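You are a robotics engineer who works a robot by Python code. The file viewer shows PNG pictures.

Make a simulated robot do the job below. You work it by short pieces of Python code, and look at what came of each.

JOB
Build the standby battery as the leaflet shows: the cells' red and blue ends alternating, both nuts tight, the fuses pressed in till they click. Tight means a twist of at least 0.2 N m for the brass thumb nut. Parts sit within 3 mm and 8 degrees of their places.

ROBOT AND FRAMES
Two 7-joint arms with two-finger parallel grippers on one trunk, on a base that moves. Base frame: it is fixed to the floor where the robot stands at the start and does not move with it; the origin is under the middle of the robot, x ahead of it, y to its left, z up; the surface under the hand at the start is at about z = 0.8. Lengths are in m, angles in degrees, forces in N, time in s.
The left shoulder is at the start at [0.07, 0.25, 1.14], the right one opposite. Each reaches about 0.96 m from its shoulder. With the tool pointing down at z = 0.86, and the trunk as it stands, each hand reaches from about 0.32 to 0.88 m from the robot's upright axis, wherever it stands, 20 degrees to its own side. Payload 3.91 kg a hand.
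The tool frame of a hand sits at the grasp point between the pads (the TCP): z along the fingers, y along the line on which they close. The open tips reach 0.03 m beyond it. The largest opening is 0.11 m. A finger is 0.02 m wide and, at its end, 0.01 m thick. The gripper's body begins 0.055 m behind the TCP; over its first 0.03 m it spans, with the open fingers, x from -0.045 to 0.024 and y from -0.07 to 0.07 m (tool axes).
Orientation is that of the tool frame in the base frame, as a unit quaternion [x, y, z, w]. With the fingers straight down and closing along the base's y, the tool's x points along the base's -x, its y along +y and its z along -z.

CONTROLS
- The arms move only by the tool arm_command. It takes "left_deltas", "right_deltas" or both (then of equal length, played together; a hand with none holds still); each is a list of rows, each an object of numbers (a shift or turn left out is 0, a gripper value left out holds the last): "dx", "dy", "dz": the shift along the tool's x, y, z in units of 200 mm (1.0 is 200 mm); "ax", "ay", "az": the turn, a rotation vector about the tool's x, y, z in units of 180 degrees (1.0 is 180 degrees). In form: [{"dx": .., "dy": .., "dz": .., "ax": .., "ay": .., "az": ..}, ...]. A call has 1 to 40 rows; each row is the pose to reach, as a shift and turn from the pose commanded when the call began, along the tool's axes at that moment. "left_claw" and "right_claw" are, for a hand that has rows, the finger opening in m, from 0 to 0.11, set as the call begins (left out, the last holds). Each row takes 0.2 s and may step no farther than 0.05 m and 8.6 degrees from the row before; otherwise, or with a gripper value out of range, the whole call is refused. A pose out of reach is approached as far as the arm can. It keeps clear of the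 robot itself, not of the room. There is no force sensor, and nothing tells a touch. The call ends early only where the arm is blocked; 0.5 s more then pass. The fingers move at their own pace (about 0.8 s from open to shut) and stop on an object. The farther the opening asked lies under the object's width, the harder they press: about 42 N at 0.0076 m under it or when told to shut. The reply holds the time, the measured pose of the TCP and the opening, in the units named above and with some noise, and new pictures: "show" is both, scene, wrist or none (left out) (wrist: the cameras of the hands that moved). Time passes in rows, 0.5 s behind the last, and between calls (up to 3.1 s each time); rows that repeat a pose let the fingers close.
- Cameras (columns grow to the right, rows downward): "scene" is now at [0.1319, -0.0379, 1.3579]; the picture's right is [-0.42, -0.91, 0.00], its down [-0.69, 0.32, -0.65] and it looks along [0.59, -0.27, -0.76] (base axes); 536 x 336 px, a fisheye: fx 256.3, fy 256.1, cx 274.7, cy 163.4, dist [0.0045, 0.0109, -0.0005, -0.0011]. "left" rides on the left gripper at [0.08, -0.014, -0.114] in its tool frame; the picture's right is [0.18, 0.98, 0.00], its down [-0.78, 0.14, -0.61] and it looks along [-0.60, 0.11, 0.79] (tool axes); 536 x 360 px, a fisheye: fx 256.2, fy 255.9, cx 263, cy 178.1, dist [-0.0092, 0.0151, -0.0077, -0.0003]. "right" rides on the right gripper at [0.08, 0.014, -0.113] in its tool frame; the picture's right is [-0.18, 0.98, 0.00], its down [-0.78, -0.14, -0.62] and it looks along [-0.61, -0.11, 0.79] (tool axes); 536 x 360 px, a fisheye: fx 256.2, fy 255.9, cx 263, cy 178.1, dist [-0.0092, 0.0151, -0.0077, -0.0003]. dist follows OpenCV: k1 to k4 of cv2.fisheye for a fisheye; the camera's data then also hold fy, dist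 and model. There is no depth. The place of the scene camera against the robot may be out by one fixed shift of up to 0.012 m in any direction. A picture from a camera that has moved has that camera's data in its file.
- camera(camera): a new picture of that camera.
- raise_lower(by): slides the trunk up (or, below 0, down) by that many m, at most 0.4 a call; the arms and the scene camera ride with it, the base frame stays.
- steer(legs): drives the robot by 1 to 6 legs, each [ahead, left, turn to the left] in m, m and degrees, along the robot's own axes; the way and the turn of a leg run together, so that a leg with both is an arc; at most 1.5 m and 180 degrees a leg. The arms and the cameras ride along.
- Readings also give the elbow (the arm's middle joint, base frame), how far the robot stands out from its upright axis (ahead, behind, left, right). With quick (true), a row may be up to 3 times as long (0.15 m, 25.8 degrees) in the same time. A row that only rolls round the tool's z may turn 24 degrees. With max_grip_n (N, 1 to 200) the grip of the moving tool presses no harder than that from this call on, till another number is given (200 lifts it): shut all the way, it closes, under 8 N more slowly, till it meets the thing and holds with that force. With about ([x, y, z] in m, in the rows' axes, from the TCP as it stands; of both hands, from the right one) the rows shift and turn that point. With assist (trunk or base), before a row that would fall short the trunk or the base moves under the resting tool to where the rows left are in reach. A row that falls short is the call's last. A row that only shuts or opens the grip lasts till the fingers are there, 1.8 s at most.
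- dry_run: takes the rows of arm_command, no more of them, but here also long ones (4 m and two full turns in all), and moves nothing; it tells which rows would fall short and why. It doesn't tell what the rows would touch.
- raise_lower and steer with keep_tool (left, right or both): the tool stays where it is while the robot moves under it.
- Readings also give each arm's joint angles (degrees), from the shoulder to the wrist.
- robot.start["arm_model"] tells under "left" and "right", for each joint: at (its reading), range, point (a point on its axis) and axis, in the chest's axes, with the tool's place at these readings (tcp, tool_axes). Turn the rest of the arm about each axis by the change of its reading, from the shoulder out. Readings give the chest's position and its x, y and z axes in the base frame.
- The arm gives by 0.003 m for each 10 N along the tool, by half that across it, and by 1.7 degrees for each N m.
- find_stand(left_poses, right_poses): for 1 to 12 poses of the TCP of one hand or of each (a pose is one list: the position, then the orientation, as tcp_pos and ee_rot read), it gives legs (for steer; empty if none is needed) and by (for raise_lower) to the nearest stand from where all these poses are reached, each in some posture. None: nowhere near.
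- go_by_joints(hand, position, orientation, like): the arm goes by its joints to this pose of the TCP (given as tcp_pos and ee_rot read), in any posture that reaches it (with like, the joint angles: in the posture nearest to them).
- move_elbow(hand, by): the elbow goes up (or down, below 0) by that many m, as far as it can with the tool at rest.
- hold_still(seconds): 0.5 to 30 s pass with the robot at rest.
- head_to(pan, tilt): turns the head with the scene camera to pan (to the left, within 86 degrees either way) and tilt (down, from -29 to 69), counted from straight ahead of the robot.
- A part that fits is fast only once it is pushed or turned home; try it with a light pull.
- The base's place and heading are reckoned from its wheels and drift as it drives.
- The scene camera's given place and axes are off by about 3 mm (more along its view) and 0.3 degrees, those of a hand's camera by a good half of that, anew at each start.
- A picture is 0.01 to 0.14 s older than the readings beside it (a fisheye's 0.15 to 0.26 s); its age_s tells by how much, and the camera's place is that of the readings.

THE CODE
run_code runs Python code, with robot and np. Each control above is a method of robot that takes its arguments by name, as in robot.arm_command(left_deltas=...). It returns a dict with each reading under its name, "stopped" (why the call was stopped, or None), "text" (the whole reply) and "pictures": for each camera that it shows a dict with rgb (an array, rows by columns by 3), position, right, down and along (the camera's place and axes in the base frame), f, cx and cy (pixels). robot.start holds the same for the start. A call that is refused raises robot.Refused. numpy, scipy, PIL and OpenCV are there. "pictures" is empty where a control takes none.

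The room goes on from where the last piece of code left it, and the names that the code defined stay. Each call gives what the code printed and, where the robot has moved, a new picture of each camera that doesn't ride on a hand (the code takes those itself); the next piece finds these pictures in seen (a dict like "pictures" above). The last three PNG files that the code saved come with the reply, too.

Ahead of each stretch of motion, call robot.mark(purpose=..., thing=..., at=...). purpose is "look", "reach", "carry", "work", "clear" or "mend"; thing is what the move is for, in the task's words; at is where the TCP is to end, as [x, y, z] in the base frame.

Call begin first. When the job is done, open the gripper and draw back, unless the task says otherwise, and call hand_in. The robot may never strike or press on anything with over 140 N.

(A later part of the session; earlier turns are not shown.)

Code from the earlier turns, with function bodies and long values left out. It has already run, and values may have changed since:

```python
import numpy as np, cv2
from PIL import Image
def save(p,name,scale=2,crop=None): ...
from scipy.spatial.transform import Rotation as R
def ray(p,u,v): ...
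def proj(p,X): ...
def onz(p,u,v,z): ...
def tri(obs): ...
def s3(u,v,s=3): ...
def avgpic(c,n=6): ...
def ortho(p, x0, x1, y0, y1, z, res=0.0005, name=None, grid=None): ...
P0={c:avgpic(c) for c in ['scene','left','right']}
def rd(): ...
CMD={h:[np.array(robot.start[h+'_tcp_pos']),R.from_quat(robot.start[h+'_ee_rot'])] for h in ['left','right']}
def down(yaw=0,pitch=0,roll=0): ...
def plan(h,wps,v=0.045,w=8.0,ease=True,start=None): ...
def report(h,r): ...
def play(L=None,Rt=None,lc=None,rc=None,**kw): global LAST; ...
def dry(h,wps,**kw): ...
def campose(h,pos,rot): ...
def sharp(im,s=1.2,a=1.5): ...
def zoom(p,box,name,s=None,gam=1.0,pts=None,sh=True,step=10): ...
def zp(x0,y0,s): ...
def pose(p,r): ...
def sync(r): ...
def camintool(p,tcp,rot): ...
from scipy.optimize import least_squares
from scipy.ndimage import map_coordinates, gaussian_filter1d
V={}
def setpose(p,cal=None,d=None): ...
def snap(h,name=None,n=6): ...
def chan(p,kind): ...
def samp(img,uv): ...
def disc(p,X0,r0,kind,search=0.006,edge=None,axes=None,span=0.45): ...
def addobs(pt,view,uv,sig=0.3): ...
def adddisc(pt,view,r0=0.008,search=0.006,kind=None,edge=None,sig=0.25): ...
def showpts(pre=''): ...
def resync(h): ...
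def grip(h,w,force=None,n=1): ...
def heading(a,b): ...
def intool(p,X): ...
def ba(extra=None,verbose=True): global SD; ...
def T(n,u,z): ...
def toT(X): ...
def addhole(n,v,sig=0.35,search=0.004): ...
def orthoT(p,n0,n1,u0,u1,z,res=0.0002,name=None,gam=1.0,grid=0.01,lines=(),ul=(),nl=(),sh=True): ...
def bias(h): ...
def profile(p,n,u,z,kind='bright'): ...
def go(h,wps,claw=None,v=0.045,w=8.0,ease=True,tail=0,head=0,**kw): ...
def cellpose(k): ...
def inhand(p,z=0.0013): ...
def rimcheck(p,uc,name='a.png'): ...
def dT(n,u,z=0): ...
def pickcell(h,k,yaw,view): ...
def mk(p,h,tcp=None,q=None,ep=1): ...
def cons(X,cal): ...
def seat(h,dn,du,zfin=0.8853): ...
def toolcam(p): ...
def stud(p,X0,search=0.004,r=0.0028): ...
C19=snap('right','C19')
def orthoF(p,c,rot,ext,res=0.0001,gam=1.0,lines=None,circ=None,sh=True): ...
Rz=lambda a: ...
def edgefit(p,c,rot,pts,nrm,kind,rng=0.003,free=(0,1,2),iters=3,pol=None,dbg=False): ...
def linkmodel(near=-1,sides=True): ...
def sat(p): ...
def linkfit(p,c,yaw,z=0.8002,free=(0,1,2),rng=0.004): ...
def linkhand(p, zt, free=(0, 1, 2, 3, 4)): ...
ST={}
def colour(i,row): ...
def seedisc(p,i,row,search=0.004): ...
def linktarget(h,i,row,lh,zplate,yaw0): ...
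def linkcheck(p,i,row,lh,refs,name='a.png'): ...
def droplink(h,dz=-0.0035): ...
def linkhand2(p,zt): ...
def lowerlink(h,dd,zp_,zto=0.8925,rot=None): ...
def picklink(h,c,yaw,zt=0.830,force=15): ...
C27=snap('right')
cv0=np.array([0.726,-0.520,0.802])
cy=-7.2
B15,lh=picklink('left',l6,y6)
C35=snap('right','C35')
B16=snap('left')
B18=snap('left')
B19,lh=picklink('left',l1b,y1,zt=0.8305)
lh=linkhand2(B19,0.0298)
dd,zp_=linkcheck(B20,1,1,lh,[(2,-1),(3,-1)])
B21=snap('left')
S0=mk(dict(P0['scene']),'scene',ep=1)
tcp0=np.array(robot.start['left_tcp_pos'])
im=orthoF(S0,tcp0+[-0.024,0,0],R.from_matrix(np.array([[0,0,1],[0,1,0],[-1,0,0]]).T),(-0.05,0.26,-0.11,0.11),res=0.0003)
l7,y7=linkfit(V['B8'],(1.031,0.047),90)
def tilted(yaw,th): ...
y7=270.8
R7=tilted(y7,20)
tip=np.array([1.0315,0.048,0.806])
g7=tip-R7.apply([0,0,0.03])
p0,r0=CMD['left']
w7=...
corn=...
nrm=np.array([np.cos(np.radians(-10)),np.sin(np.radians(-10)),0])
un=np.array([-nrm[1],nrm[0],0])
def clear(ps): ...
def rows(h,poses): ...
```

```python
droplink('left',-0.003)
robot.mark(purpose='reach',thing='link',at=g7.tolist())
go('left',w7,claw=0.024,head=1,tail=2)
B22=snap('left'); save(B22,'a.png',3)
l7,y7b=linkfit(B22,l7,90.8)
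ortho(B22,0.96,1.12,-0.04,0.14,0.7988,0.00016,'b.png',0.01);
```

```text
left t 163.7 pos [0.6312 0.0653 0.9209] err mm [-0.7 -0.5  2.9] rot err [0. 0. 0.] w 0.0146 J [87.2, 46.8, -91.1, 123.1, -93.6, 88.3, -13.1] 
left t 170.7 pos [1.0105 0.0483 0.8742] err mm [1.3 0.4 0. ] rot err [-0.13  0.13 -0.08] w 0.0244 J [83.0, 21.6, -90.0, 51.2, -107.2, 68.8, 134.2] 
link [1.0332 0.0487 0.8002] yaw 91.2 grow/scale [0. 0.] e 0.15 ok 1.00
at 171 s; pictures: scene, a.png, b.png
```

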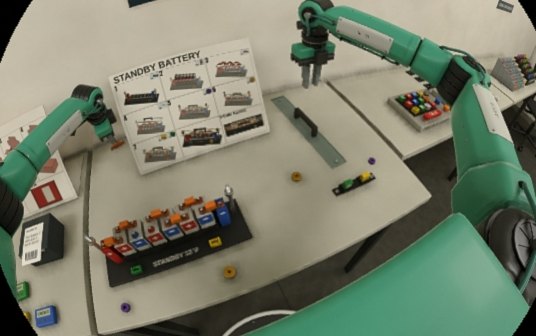

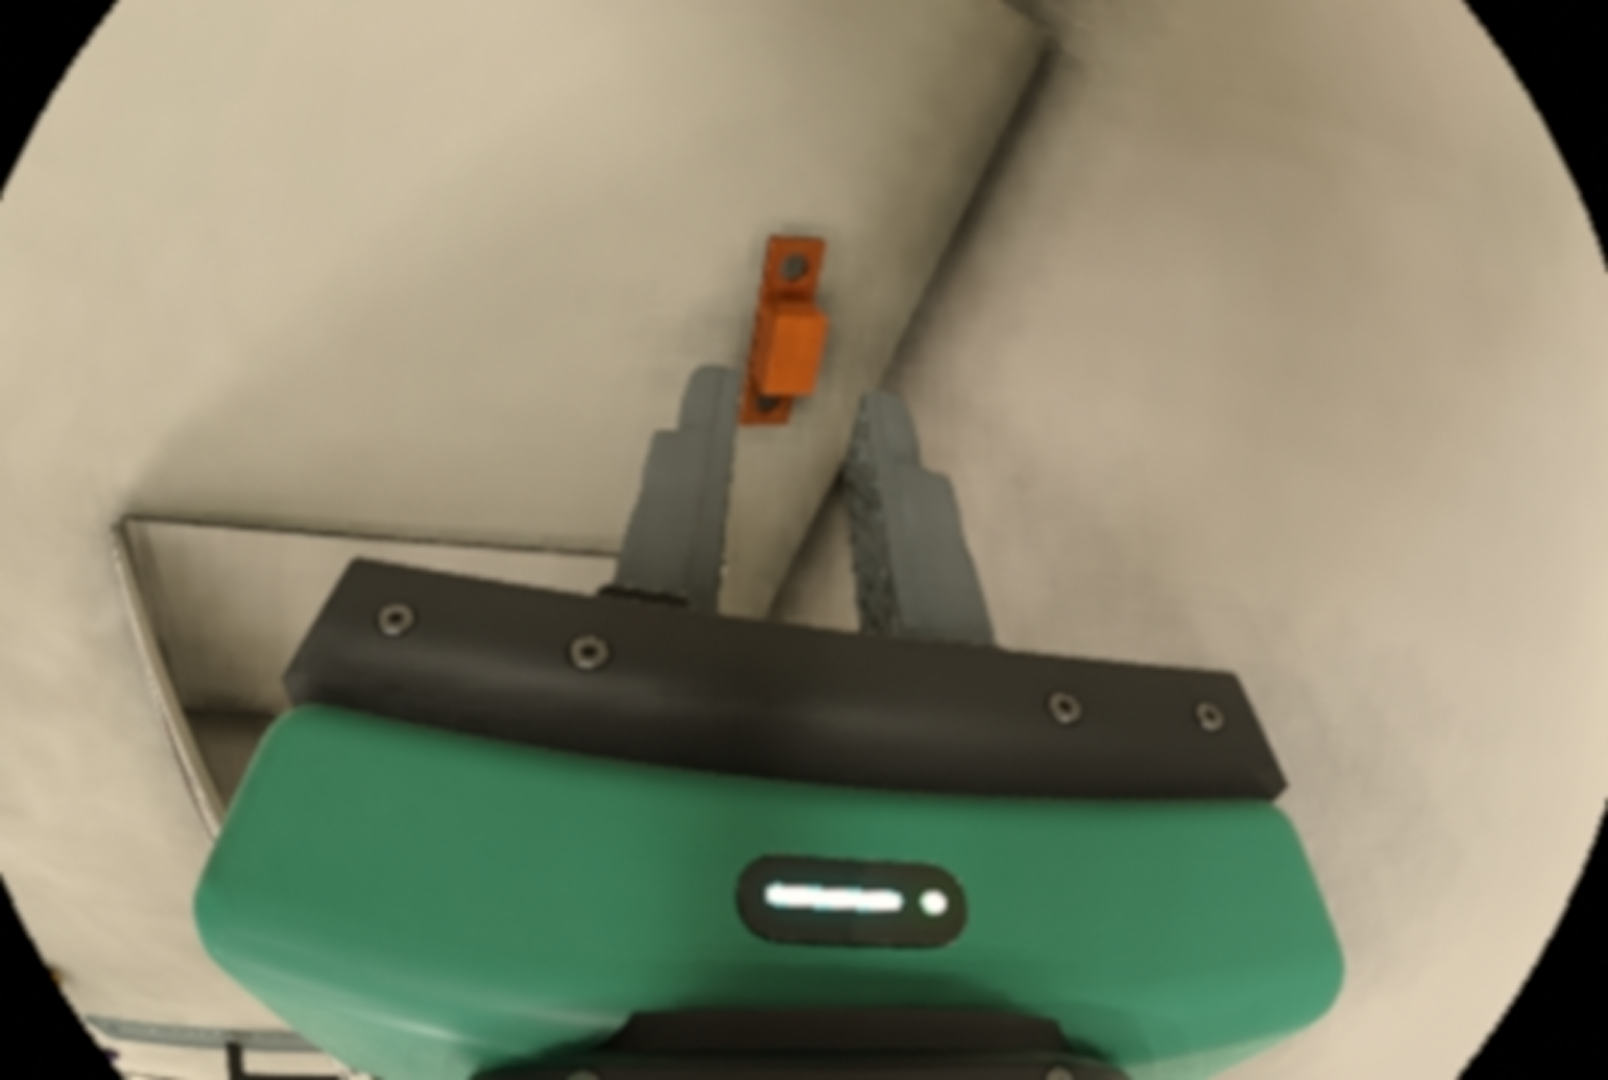

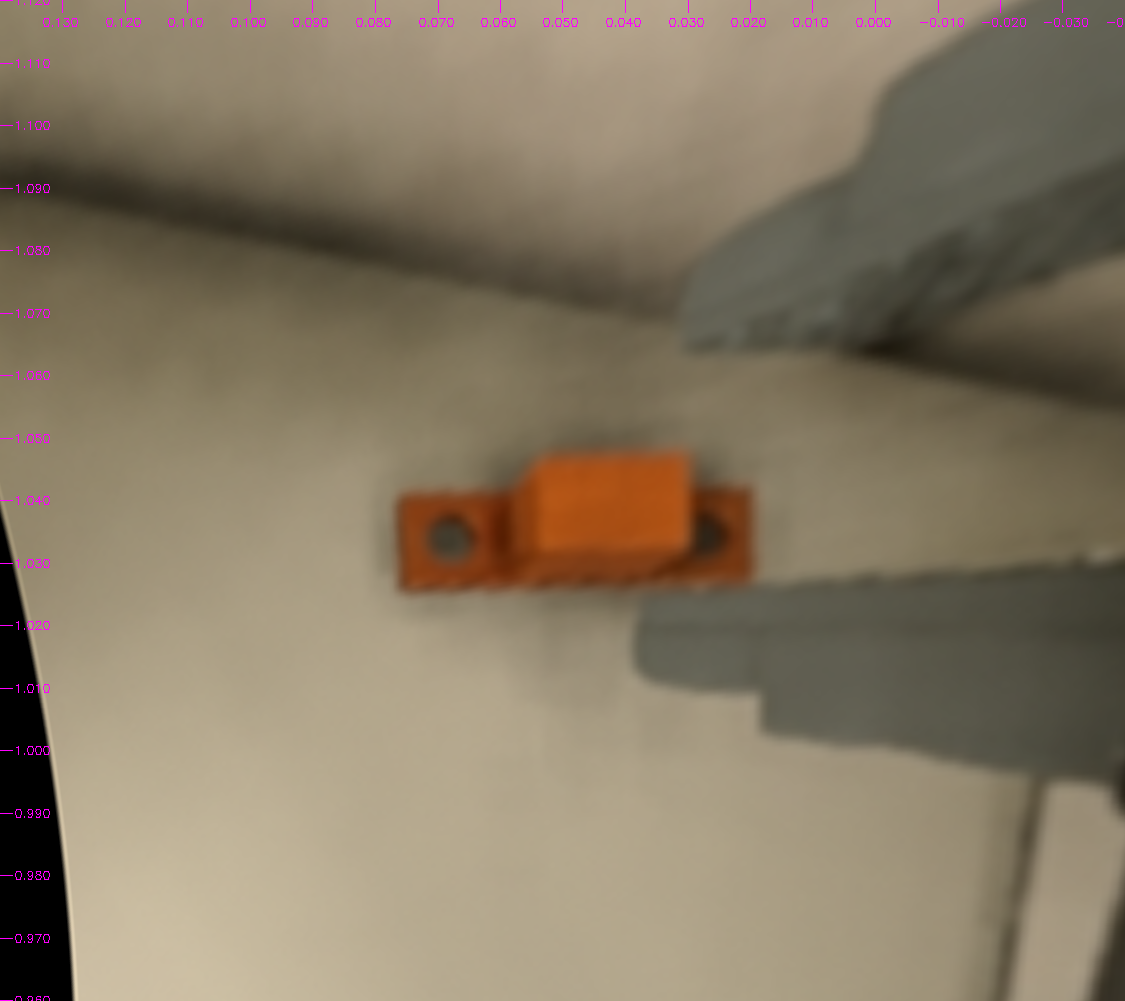

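```python
R7=tilted(271.2,20); b=bias('left'); b[2]=0
g7=np.array([l7[0]+0.0007,l7[1],0.8062])-R7.apply([0,0,0.03])-b
go('left',[(g7+[-0.001,0,0.018],R7,0.015),(g7,R7,0.008)],tail=1)
B23=snap('left'); zoom(B23,(190,70,340,200),'a.png',6)
grip('left',0.0,force=15)
B24=snap('left'); zoom(B24,(190,70,340,200),'b.png',6);
```

```text
left t 172.2 pos [1.0219 0.0482 0.8367] err mm [-0.4  0.2  2.3] rot err [-0.15  0.22  0.09] w 0.0244 J [80.1, 18.0, -90.0, 43.3, -107.2, 65.3, 131.1] 
a.png origin 190 70 scale 6
left t 173.7 pos [1.0225 0.0474 0.8356] err mm [ 0.2 -0.6  1.2] rot err [-0.05  0.13  0.03] w 0.0156 J [80.1, 17.9, -90.1, 43.3, -107.4, 65.3, 131.0] 
b.png origin 190 70 scale 6
at 174 s; pictures: scene, a.png, b.png
```

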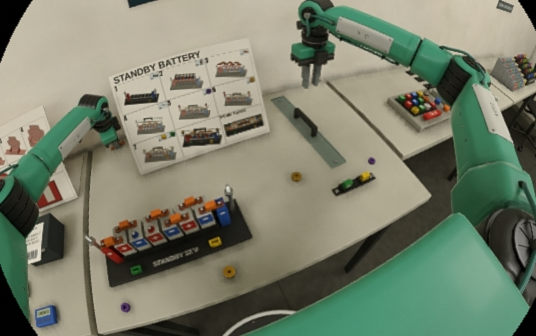

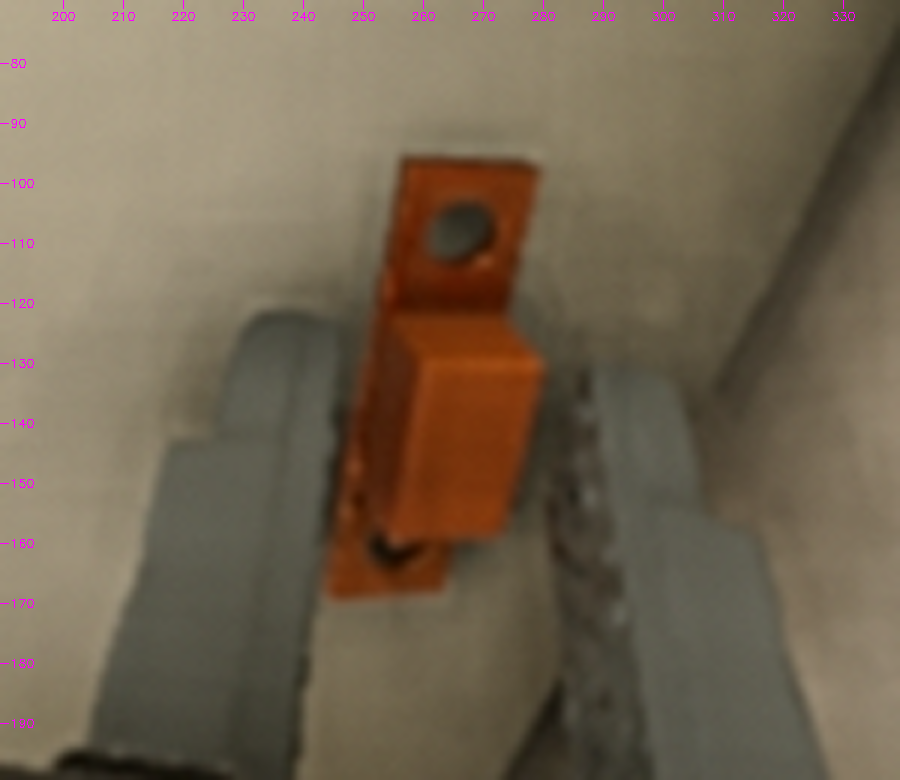

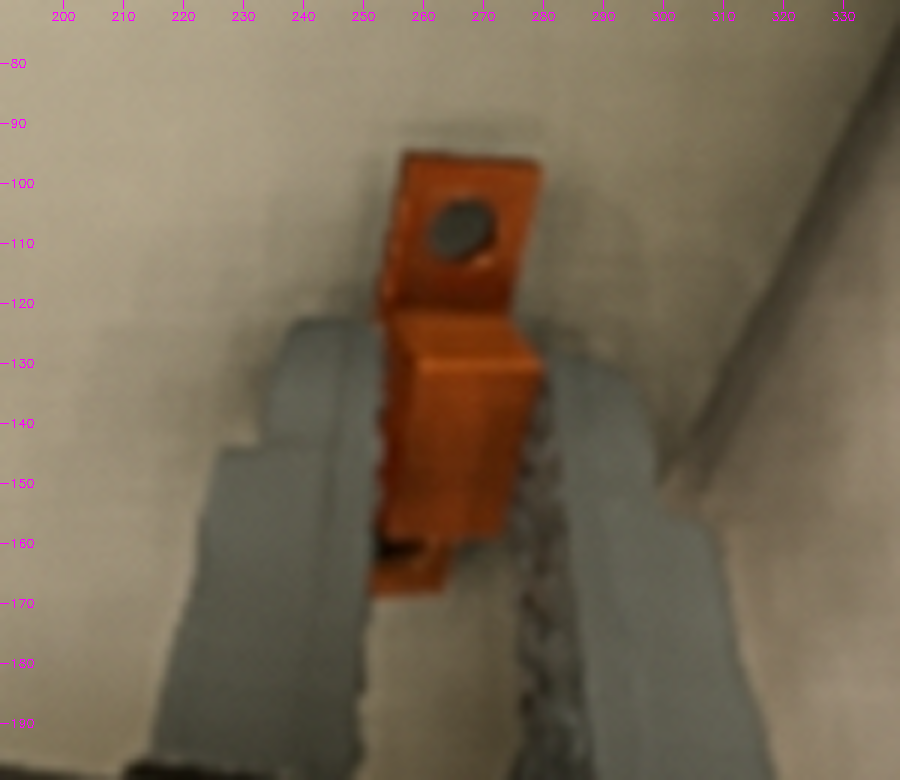

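```python
p0,r0=CMD['left']
robot.mark(purpose='carry',thing='link',at=T(-0.02,0.04,0.92).tolist())
go('left',[(p0+[-0.003,0,0.015],r0,0.012),(p0+[-0.04,0.008,0.05],r0,0.025)],tail=1)
B25=snap('left'); zoom(B25,(190,70,340,200),'a.png',6)
Rl=(r0.inv()*Rz(91.2))
def linkhand3(p,c,rot,free=(0,1,2,3,4)):
    tc=toolcam(p); P_,N_=linkmodel(1); m=(P_[:,0]>0)|(N_[:,0]==-1)
    c,rot,ex,e,ok=edgefit(tc,c,rot,P_[m],N_[m],sat(p),0.003,free)
    print('in hand',(c*1000).round(2),rot.as_euler('xyz',degrees=True).round(1),ex.round(4),'e %.2f ok %.2f'%(e*1000,ok)); return c,rot
c7=r0.inv().apply(np.array([l7[0],l7[1],0.8002])-B24['tcp']); print(c7)
for p in [B24,B25]: linkhand3(p,c7,Rl); cl,rl=linkhand3(p,c7,Rl,(0,1,3))
```

```text
left t 175.1 pos [0.9824 0.0568 0.8842] err mm [ 0.1  0.8 -0.2] rot err [-0.13  0.21  0.01] w 0.0134 J [85.5, 26.5, -93.0, 61.5, -106.4, 70.2, 140.3] 
a.png origin 190 70 scale 6
[ 0.00106498 -0.00206645  0.03691977]
in hand [ 0.67 -2.96 36.6 ] [-160.    -0.4    1.2] [ 0.0003 -0.0025] e 0.11 ok 0.94
in hand [ 0.63 -2.55 36.74] [-160.    0.   -0.] [0.0003 0.    ] e 0.12 ok 0.94
in hand [ 0.47 -1.05 37.29] [-160.1   -1.5    4.2] [-0.0004  0.0275] e 0.25 ok 0.91
in hand [ 0.63  0.64 37.9 ] [-160.    0.   -0.] [-0.0002  0.    ] e 0.28 ok 0.98
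at 175 s; pictures: scene, a.png
```

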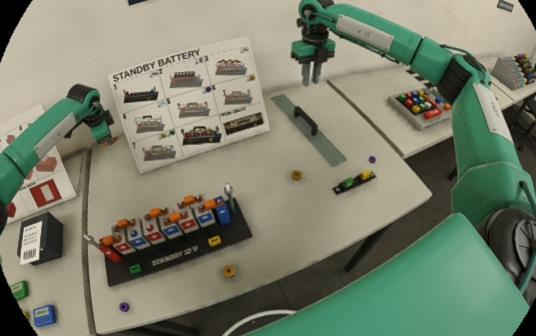

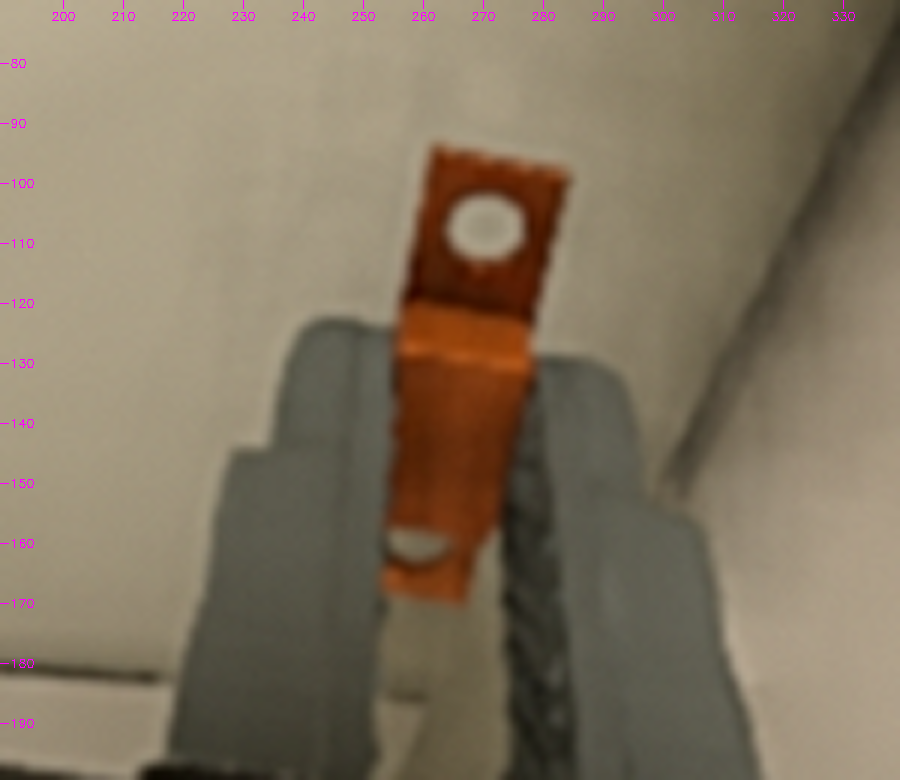

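```python
def rowedges(p,zt,x0):
    tc=toolcam(p); xs=np.arange(-0.035,0.036,0.0001); X,Y=np.meshgrid(xs,np.linspace(-0.003,0.003,9),indexing='ij')
    W=np.stack([X,Y,np.full_like(X,zt)],-1); uv=proj(tc,W)
    s=samp(sat(p),uv).mean(1); g=samp(chan(p,'bright'),uv).mean(1)
    ds=gaussian_filter1d(s,3,order=1); dg=gaussian_filter1d(g,3,order=1)
    def pk(d,a,b,sg):
        m=(xs>a+x0)&(xs<b+x0); return xs[m][np.argmax(sg*d[m])]
    e=[pk(ds,0.025,0.031,-1),pk(ds,0.021,0.026,1),pk(ds,0.014,0.019,-1),pk(dg,0.002,0.007,-1),pk(ds,-0.031,-0.025,1)]
    return np.array(e),tc
eA,tc=rowedges(B19,0.0298,0.0006); eB,_=rowedges(B25,0.0365,0.0006); eC,_=rowedges(B15,0.0293,-0.001)
print((eA*1000).round(1),(eC*1000).round(1),(eB*1000).round(1))
cam=tc['position']
# reference points in the link's frame (x, z), from the level link in B19
M2=np.array([[eA[0],0.0298],[eA[1],0.0298],[eA[2],0.0298],[cam[0]+(eA[3]-cam[0])*(0.0165-cam[2])/(0.0298-cam[2]),0.0165],[eA[4],0.0298]])-[0.0006,0.0298]
def f(x,e,zt,pitch=True):
    a=x[2] if pitch else 0; c,s=np.cos(a),np.sin(a); Q=np.stack([c*M2[:,0]+s*M2[:,1]+x[0],-s*M2[:,0]+c*M2[:,1]+x[1]],1)
    return np.r_[(cam[0]+(Q[:,0]-cam[0])*(zt-cam[2])/(Q[:,1]-cam[2])-e)*1000,x[2]*5]
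for e,zt in [(eC,0.0293),(eB,0.0365)]:
    for pitch in [0,1]:
        s=least_squares(f,[0,zt,0],args=(e,zt,pitch),x_scale=0.001); print(pitch,(s.x[:2]*1000).round(2),np.degrees(s.x[2]).round(2),s.fun.round(2))
```

```text
[ 28.3  23.9  17.1   5.2 -27.4] [ 26.5  22.2  15.4   3.3 -29. ] [ 29.   25.4  17.7   7.1 -26.7]
0 [-1.3 29.7] 0.0 [ 0.05 -0.04 -0.02  0.01  0.    0.  ]
1 [-1.29 29.67] 0.02 [ 0.05 -0.04 -0.02  0.01  0.    0.  ]
0 [ 1.87 35.93] 0.0 [ 0.37 -0.44  0.43 -0.47  0.16  0.  ]
1 [ 0.85 37.8 ] -1.45 [ 0.24 -0.55  0.37 -0.04 -0.01 -0.13]
at 175 s; pictures: none, as the robot has not moved
```

```python
lh=(np.array([0.0017,-0.0002,0.036]),0.0)
tg,rt=linktarget('left',2,-1,lh,0.9005,80)
w=[((0.88,0.10,0.95),tilted(255,10)),((0.80,0.10,0.98),down(210)),((0.70,0.07,0.985),down(140)),(tg+dT(0.005,0,0.03),down(84)),(tg+dT(0,0,0.02),rt),(tg,rt,0.012)]
clear(plan('left',w)); r=dry('left',w)
robot.mark(purpose='carry',thing='link',at=(tg-[0,0,0.013]).tolist())
go('left',w,tail=2)
B26=snap('left')
def linkcheck2(p,i,row,lh,refs,name='a.png'):
    offs=[]
    for k in refs:
        X,rad,e=stud(p,T(*ST[k],0.8945),0.003); x=toT(X)[:2]; print(' ref',k,((x-ST[k])*1000).round(1),round(rad*1000,2),round(e*1000,2)); offs.append(x-ST[k])
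    off=np.median(offs,0); c,a=lh
    H=[toT(p['tcp']+p['rot'].apply(c+Rz(a).apply([s*0.02,0,0]))) for s in [1,-1]]; H.sort(key=lambda x:-x[1])
    dd=[ST[(i,row)]+off-H[0][:2],ST[(i+1,row)]+off-H[1][:2]]
    print(' stud minus hole',(dd[0]*1000).round(1),(dd[1]*1000).round(1),'plate z',H[0][2].round(4))
    ring=lambda s:[p['tcp']+p['rot'].apply(c+Rz(a).apply([s*0.02+0.0037*np.cos(t),0.0037*np.sin(t),0])) for t in np.linspace(0,2*np.pi,25)]
    if name: zoom(p,(170,20,360,190),name,pts=[T(*(ST[k]+off),0.8945) for k in ST]+[ring(1),ring(-1)])
    return (dd[0]+dd[1])/2,H[0][2]
dd,zp_=linkcheck2(B26,2,-1,lh,[(3,1),(4,-1),(4,1)])
```

```text
wall 0.056 leaflet 0.026
29 every row is in reach
left t 181.4 pos [0.5974 0.0317 0.9378] err mm [-0.5 -1.2  1.3] rot err [-0.25 -0.06  0.03] w 0.0134 J [88.4, 41.8, -89.6, 126.3, -91.5, 90.0, -5.1] 
 ref (3, 1) [0.3 0.2] 2.99 0.05
 ref (4, -1) [-0.3 -0.5] 3.14 0.07
 ref (4, 1) [ 0.2 -0.3] 3.03 0.11
 stud minus hole [0.5 0.7] [0.4 1.4] plate z 0.9017
a.png origin 170 20 scale 6
at 181 s; pictures: scene, a.png
```

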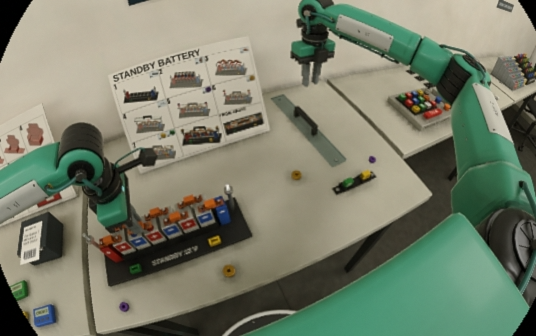

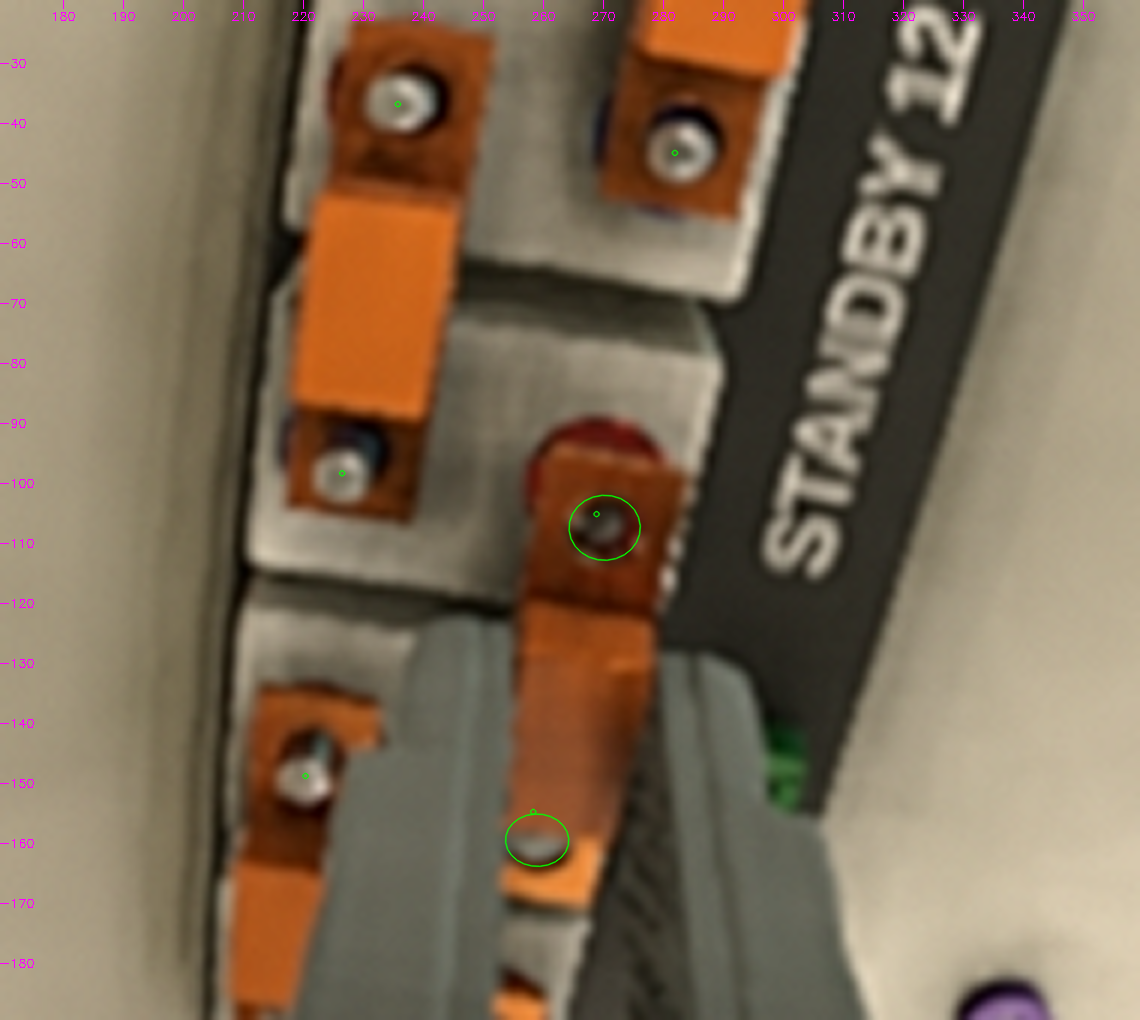

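```python
print(lowerlink('left',dd*0.9,0.901,zto=0.8915))
B27=snap('left'); linkcheck2(B27,2,-1,lh,[(3,1),(4,-1),(4,1)]);
```

```text
left t 182.6 pos [0.5978 0.033  0.9282] err mm [-0.7 -0.8  1.2] rot err [-0.24  0.1   0.03] w 0.0134 J [87.5, 41.9, -90.2, 126.1, -92.8, 89.4, -5.3] 
-9.999999999987796e-05
 ref (3, 1) [-1.  -0.2] 3.15 0.14
 ref (4, -1) [-1.2 -0.4] 2.98 0.08
 ref (4, 1) [-0.8 -0.3] 2.99 0.13
 stud minus hole [-0.8 -0.6] [-0.8  0.1] plate z 0.8921
a.png origin 170 20 scale 6
at 183 s; pictures: scene, a.png
```

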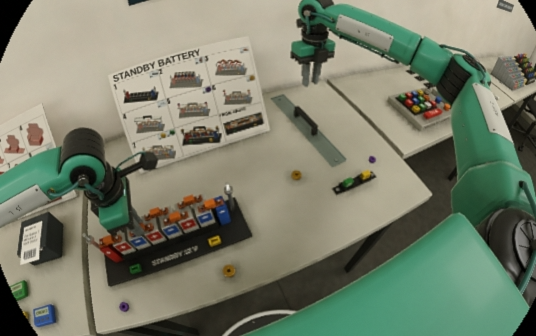

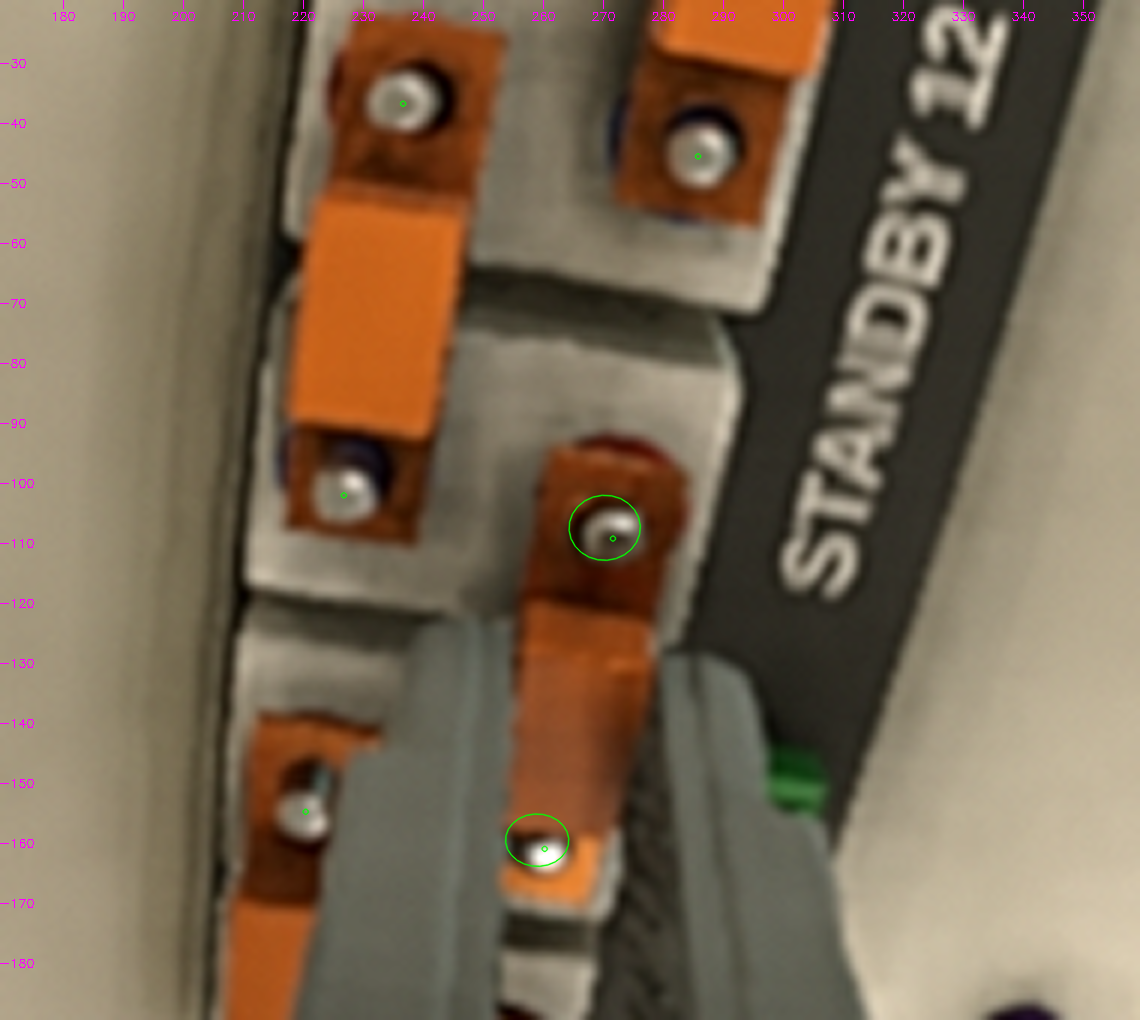

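```python
def side(p,c,ext,res=0.0001,gam=1.0):
    # picture on the vertical plane through c that faces the camera
    d=np.array(c)-p['position']; d[2]=0; d/=np.linalg.norm(d); yv=np.cross([0,0,1],d)
    rot=R.from_matrix(np.stack([[0,0,1.],yv,np.cross([0,0,1.],yv)],1)); return orthoF(p,c,rot,ext,res,gam)
pR=T(0.0005,-0.1675,0.90); pL=T(0.0003,0.1685,0.90)
ims=[side(p,c,(-0.02,0.045,-0.018,0.018),gam=1.0) for p,c in [(V['C6'],pR),(V['C4'],pR),(C19,pR),(B18,pL)]]
Image.fromarray(np.hstack(ims)).save('a.png')
ims=[orthoF(p,c,Rz(-10),(-0.018,0.018,-0.018,0.018)) for p,c in [(V['C5'],pR+[0,0,0.003]),(V['C6'],pR+[0,0,0.003]),(V['C16'],pL+[0,0,0.003]),(V['C17'],pL+[0,0,0.003])]]
ims2=[orthoF(p,c,Rz(-10),(-0.018,0.018,-0.018,0.018)) for p,c in [(V['C5'],pR+[0,0,0.026]),(V['C6'],pR+[0,0,0.026]),(V['C16'],pL+[0,0,0.026]),(V['C17'],pL+[0,0,0.026])]]
Image.fromarray(np.vstack([np.hstack(ims),np.hstack(ims2)])).save('b.png')
sp1=np.array([0.497,0.167,0.808]); n1=np.array([0.453,-0.088,0.81]); n2=np.array([0.576,-0.366,0.81])
ims=[orthoF(p,c,Rz(-10),(-0.02,0.02,-0.02,0.02)) for p,c in [(V['C17'],sp1),(V['C10'],sp1),(V['B4'],sp1),(B16,sp1)]]
ims2=[orthoF(p,c,Rz(-10),(-0.02,0.02,-0.02,0.02)) for p,c in [(V['C3'],n1),(V['B11'],n1),(V['C6'],n2),(V['C2'],n2)]]
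Image.fromarray(np.vstack([np.hstack(ims),np.hstack(ims2)])).save('c.png')
```

```text
at 183 s; pictures: a.png, b.png, c.png
```

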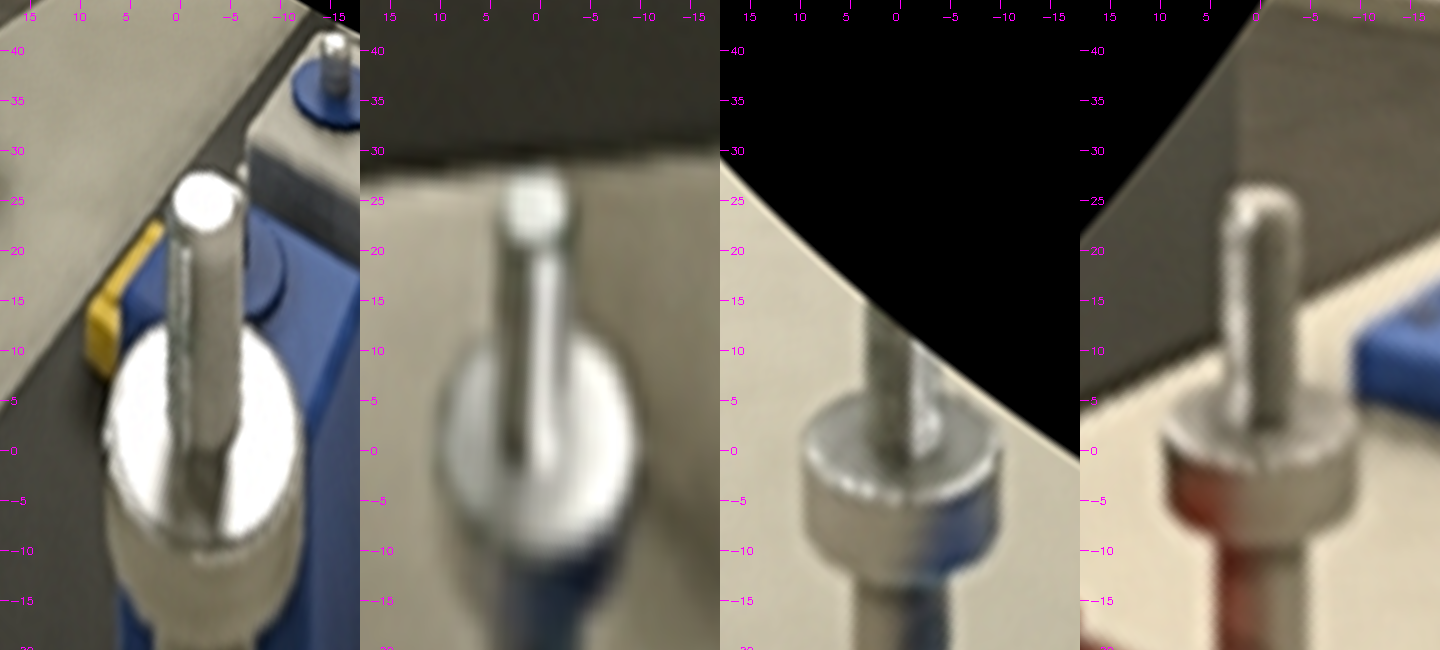

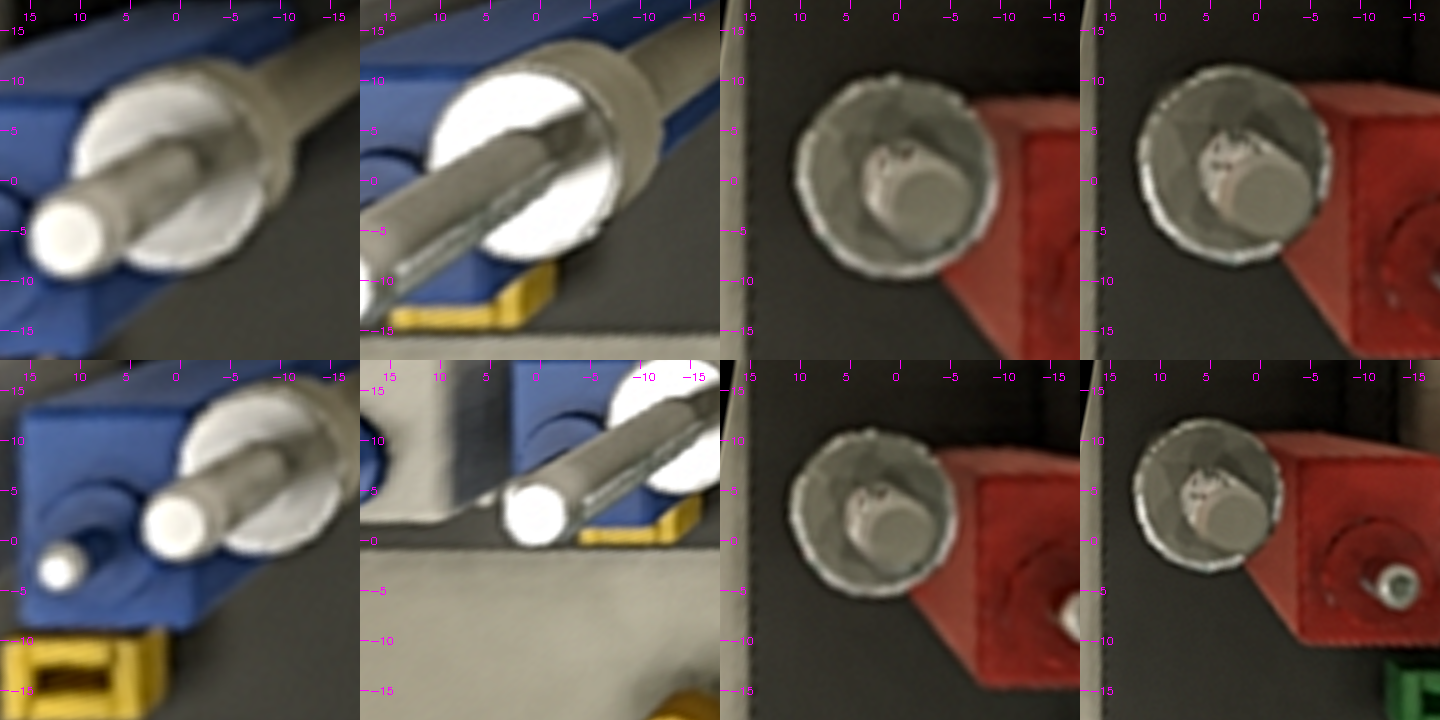

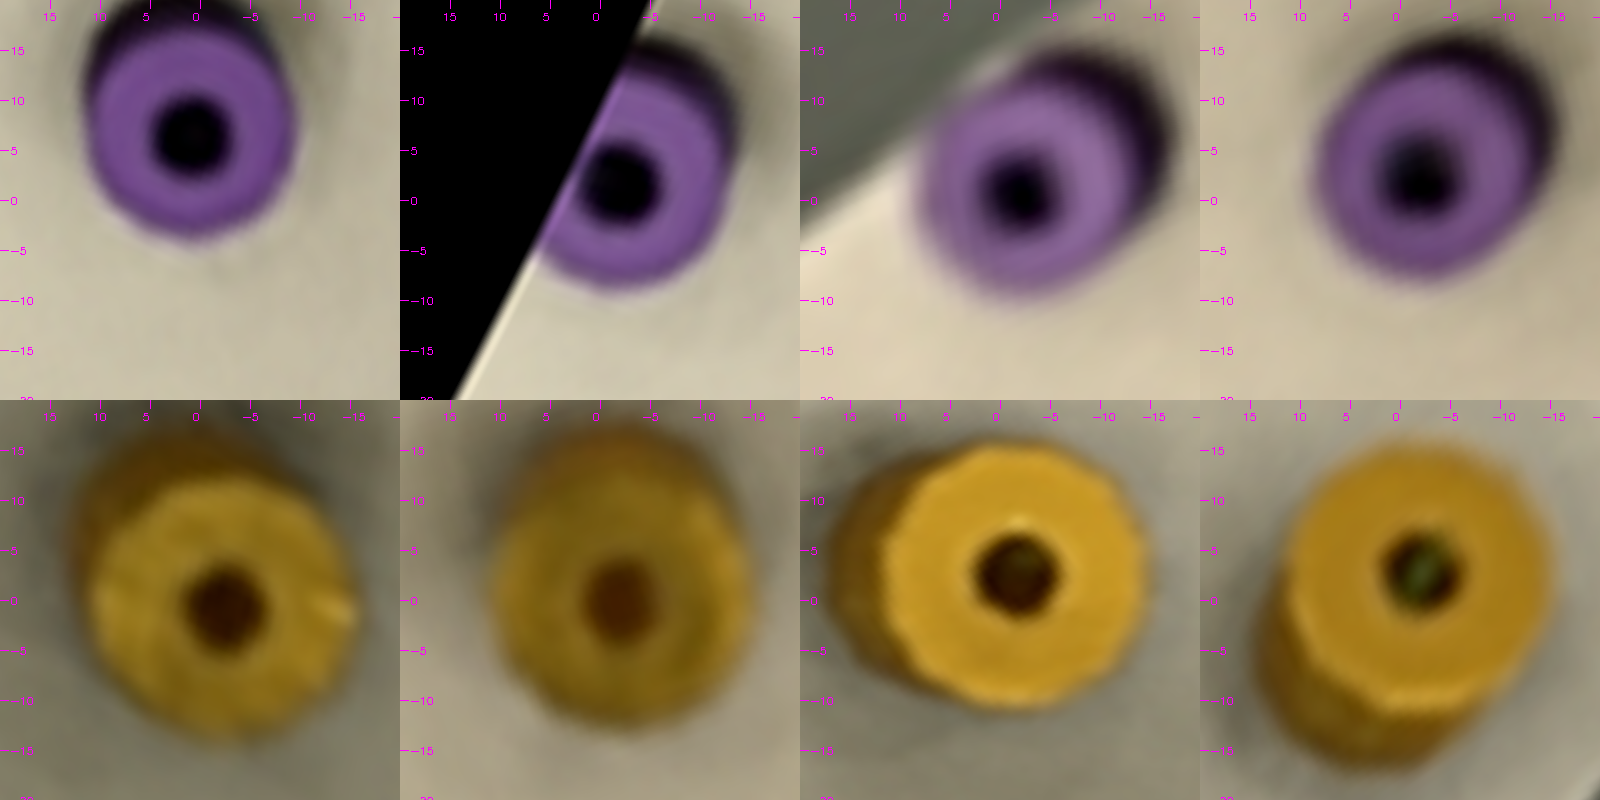

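```python
droplink('left',-0.0035)
p0,r0=CMD['left']
robot.mark(purpose='clear',thing='link',at=(p0+[0,0,0.07]).tolist())
grip('left',0.034)
r=robot.raise_lower(by=0.07); LAST=r
for h in CMD: CMD[h][0]=CMD[h][0]+[0,0,0.07]; report(h,r)
print(r['chest position'])
B28=snap('left'); save(B28,'a.png',3)
sp1=np.array([0.4985,0.165,0.808])
for yaw in [80,30]:
    dry('left',[(T(-0.08,0.11,0.98),down(yaw)),((sp1[0],sp1[1],0.90),down(yaw)),((sp1[0],sp1[1],0.83),down(yaw)),((sp1[0],sp1[1],0.90),down(yaw)),(T(-0.085,0.2,0.965),down(yaw))])
```

```text
left t 183.3 pos [0.5969 0.0335 0.9264] err mm [-1.6 -0.3  2.9] rot err [-0.34 -0.13  0.03] w 0.0134 J [87.4, 42.0, -91.1, 126.1, -93.5, 88.6, -5.3] 
left t 184.5 pos [0.5982 0.0334 0.9225] err mm [-0.3 -0.4 -1. ] rot err [-0.25 -0.06  0.03] w 0.0342 J [87.2, 42.0, -91.2, 126.1, -93.7, 88.6, -5.4] 
left t 185.9 pos [0.5988 0.035  0.9933] err mm [ 0.3  1.2 -0.2] rot err [-0.25 -0.06  0.03] w 0.0342 J [87.1, 42.0, -91.1, 126.1, -93.7, 88.7, -5.4] 
right t 185.9 pos [ 0.7254 -0.5219  1.0593] err mm [-0.6 -1.9 -0.7] rot err [-0.11  0.12 -0.14] w 0.0226 J [89.9, 52.0, -83.4, 81.8, -91.2, 96.4, 26.7] 
[0.1441, -0.0229, 1.2116]
12 every row is in reach
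16 every row is in reach
at 186 s; pictures: scene, a.png
```

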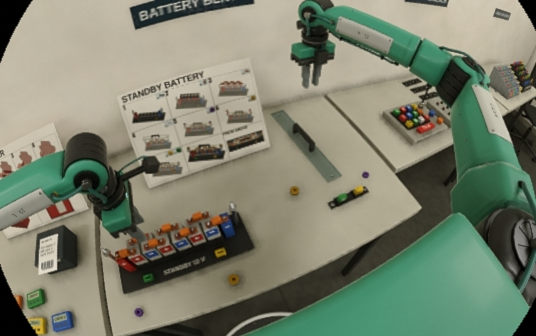

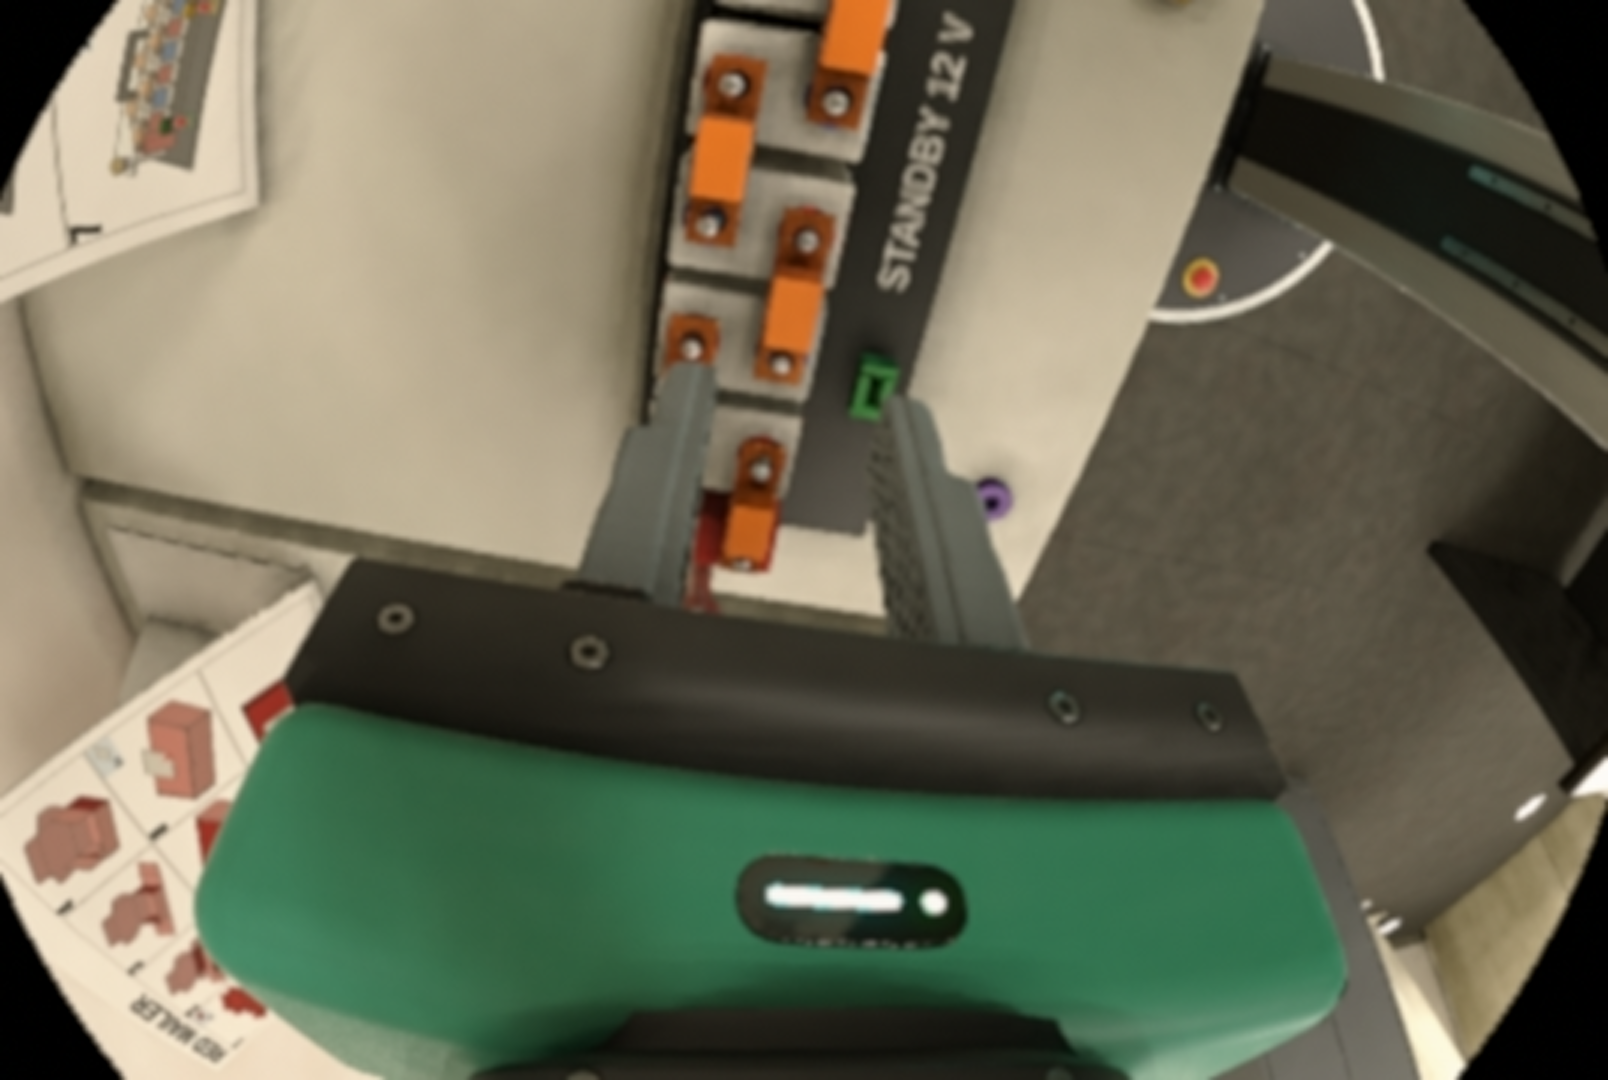

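```python
robot.mark(purpose='reach',thing='cover',at=[cv0[0],cv0[1],0.845])
pl=plan('left',[(T(-0.09,0.11,0.975),down(80)),((sp1[0],sp1[1],0.90),down(80)),((sp1[0],sp1[1],0.87),down(80),0.025)])
pr=plan('right',[((cv0[0]+0.001,cv0[1]+0.001,0.90),down(cy-180))],v=0.03)
play(L=pl+[pl[-1]]*2,Rt=pr,lc=0.04,rc=0.04)
B29=snap('left','B29'); C36=snap('right','C36')
save(B29,'a.png',2); save(C36,'b.png',3)
ims=[orthoF(p,[cv0[0],cv0[1],z],Rz(cy),(-0.08,0.08,-0.03,0.03),res=0.00016,gam=0.7) for p,z in [(C35,0.835),(C36,0.835),(V['C9'],0.835),(C27,0.835)]]
Image.fromarray(np.hstack(ims)).save('c.png')
```

```text
left t 188.5 pos [0.4981 0.164  0.8697] err mm [-0.4 -1.  -0.3] rot err [-0.24  0.1   0.1 ] w 0.0405 J [71.5, 64.3, -103.6, 142.5, -119.4, 78.6, -7.5] 
right t 188.5 pos [ 0.7268 -0.5204  0.9005] err mm [-0.2 -1.4  0.5] rot err [-0.1   0.24  0.09] w 0.0402 J [77.7, 50.3, -88.0, 79.0, -96.4, 81.3, 26.0]
at 189 s; pictures: scene, a.png, b.png, c.png
```

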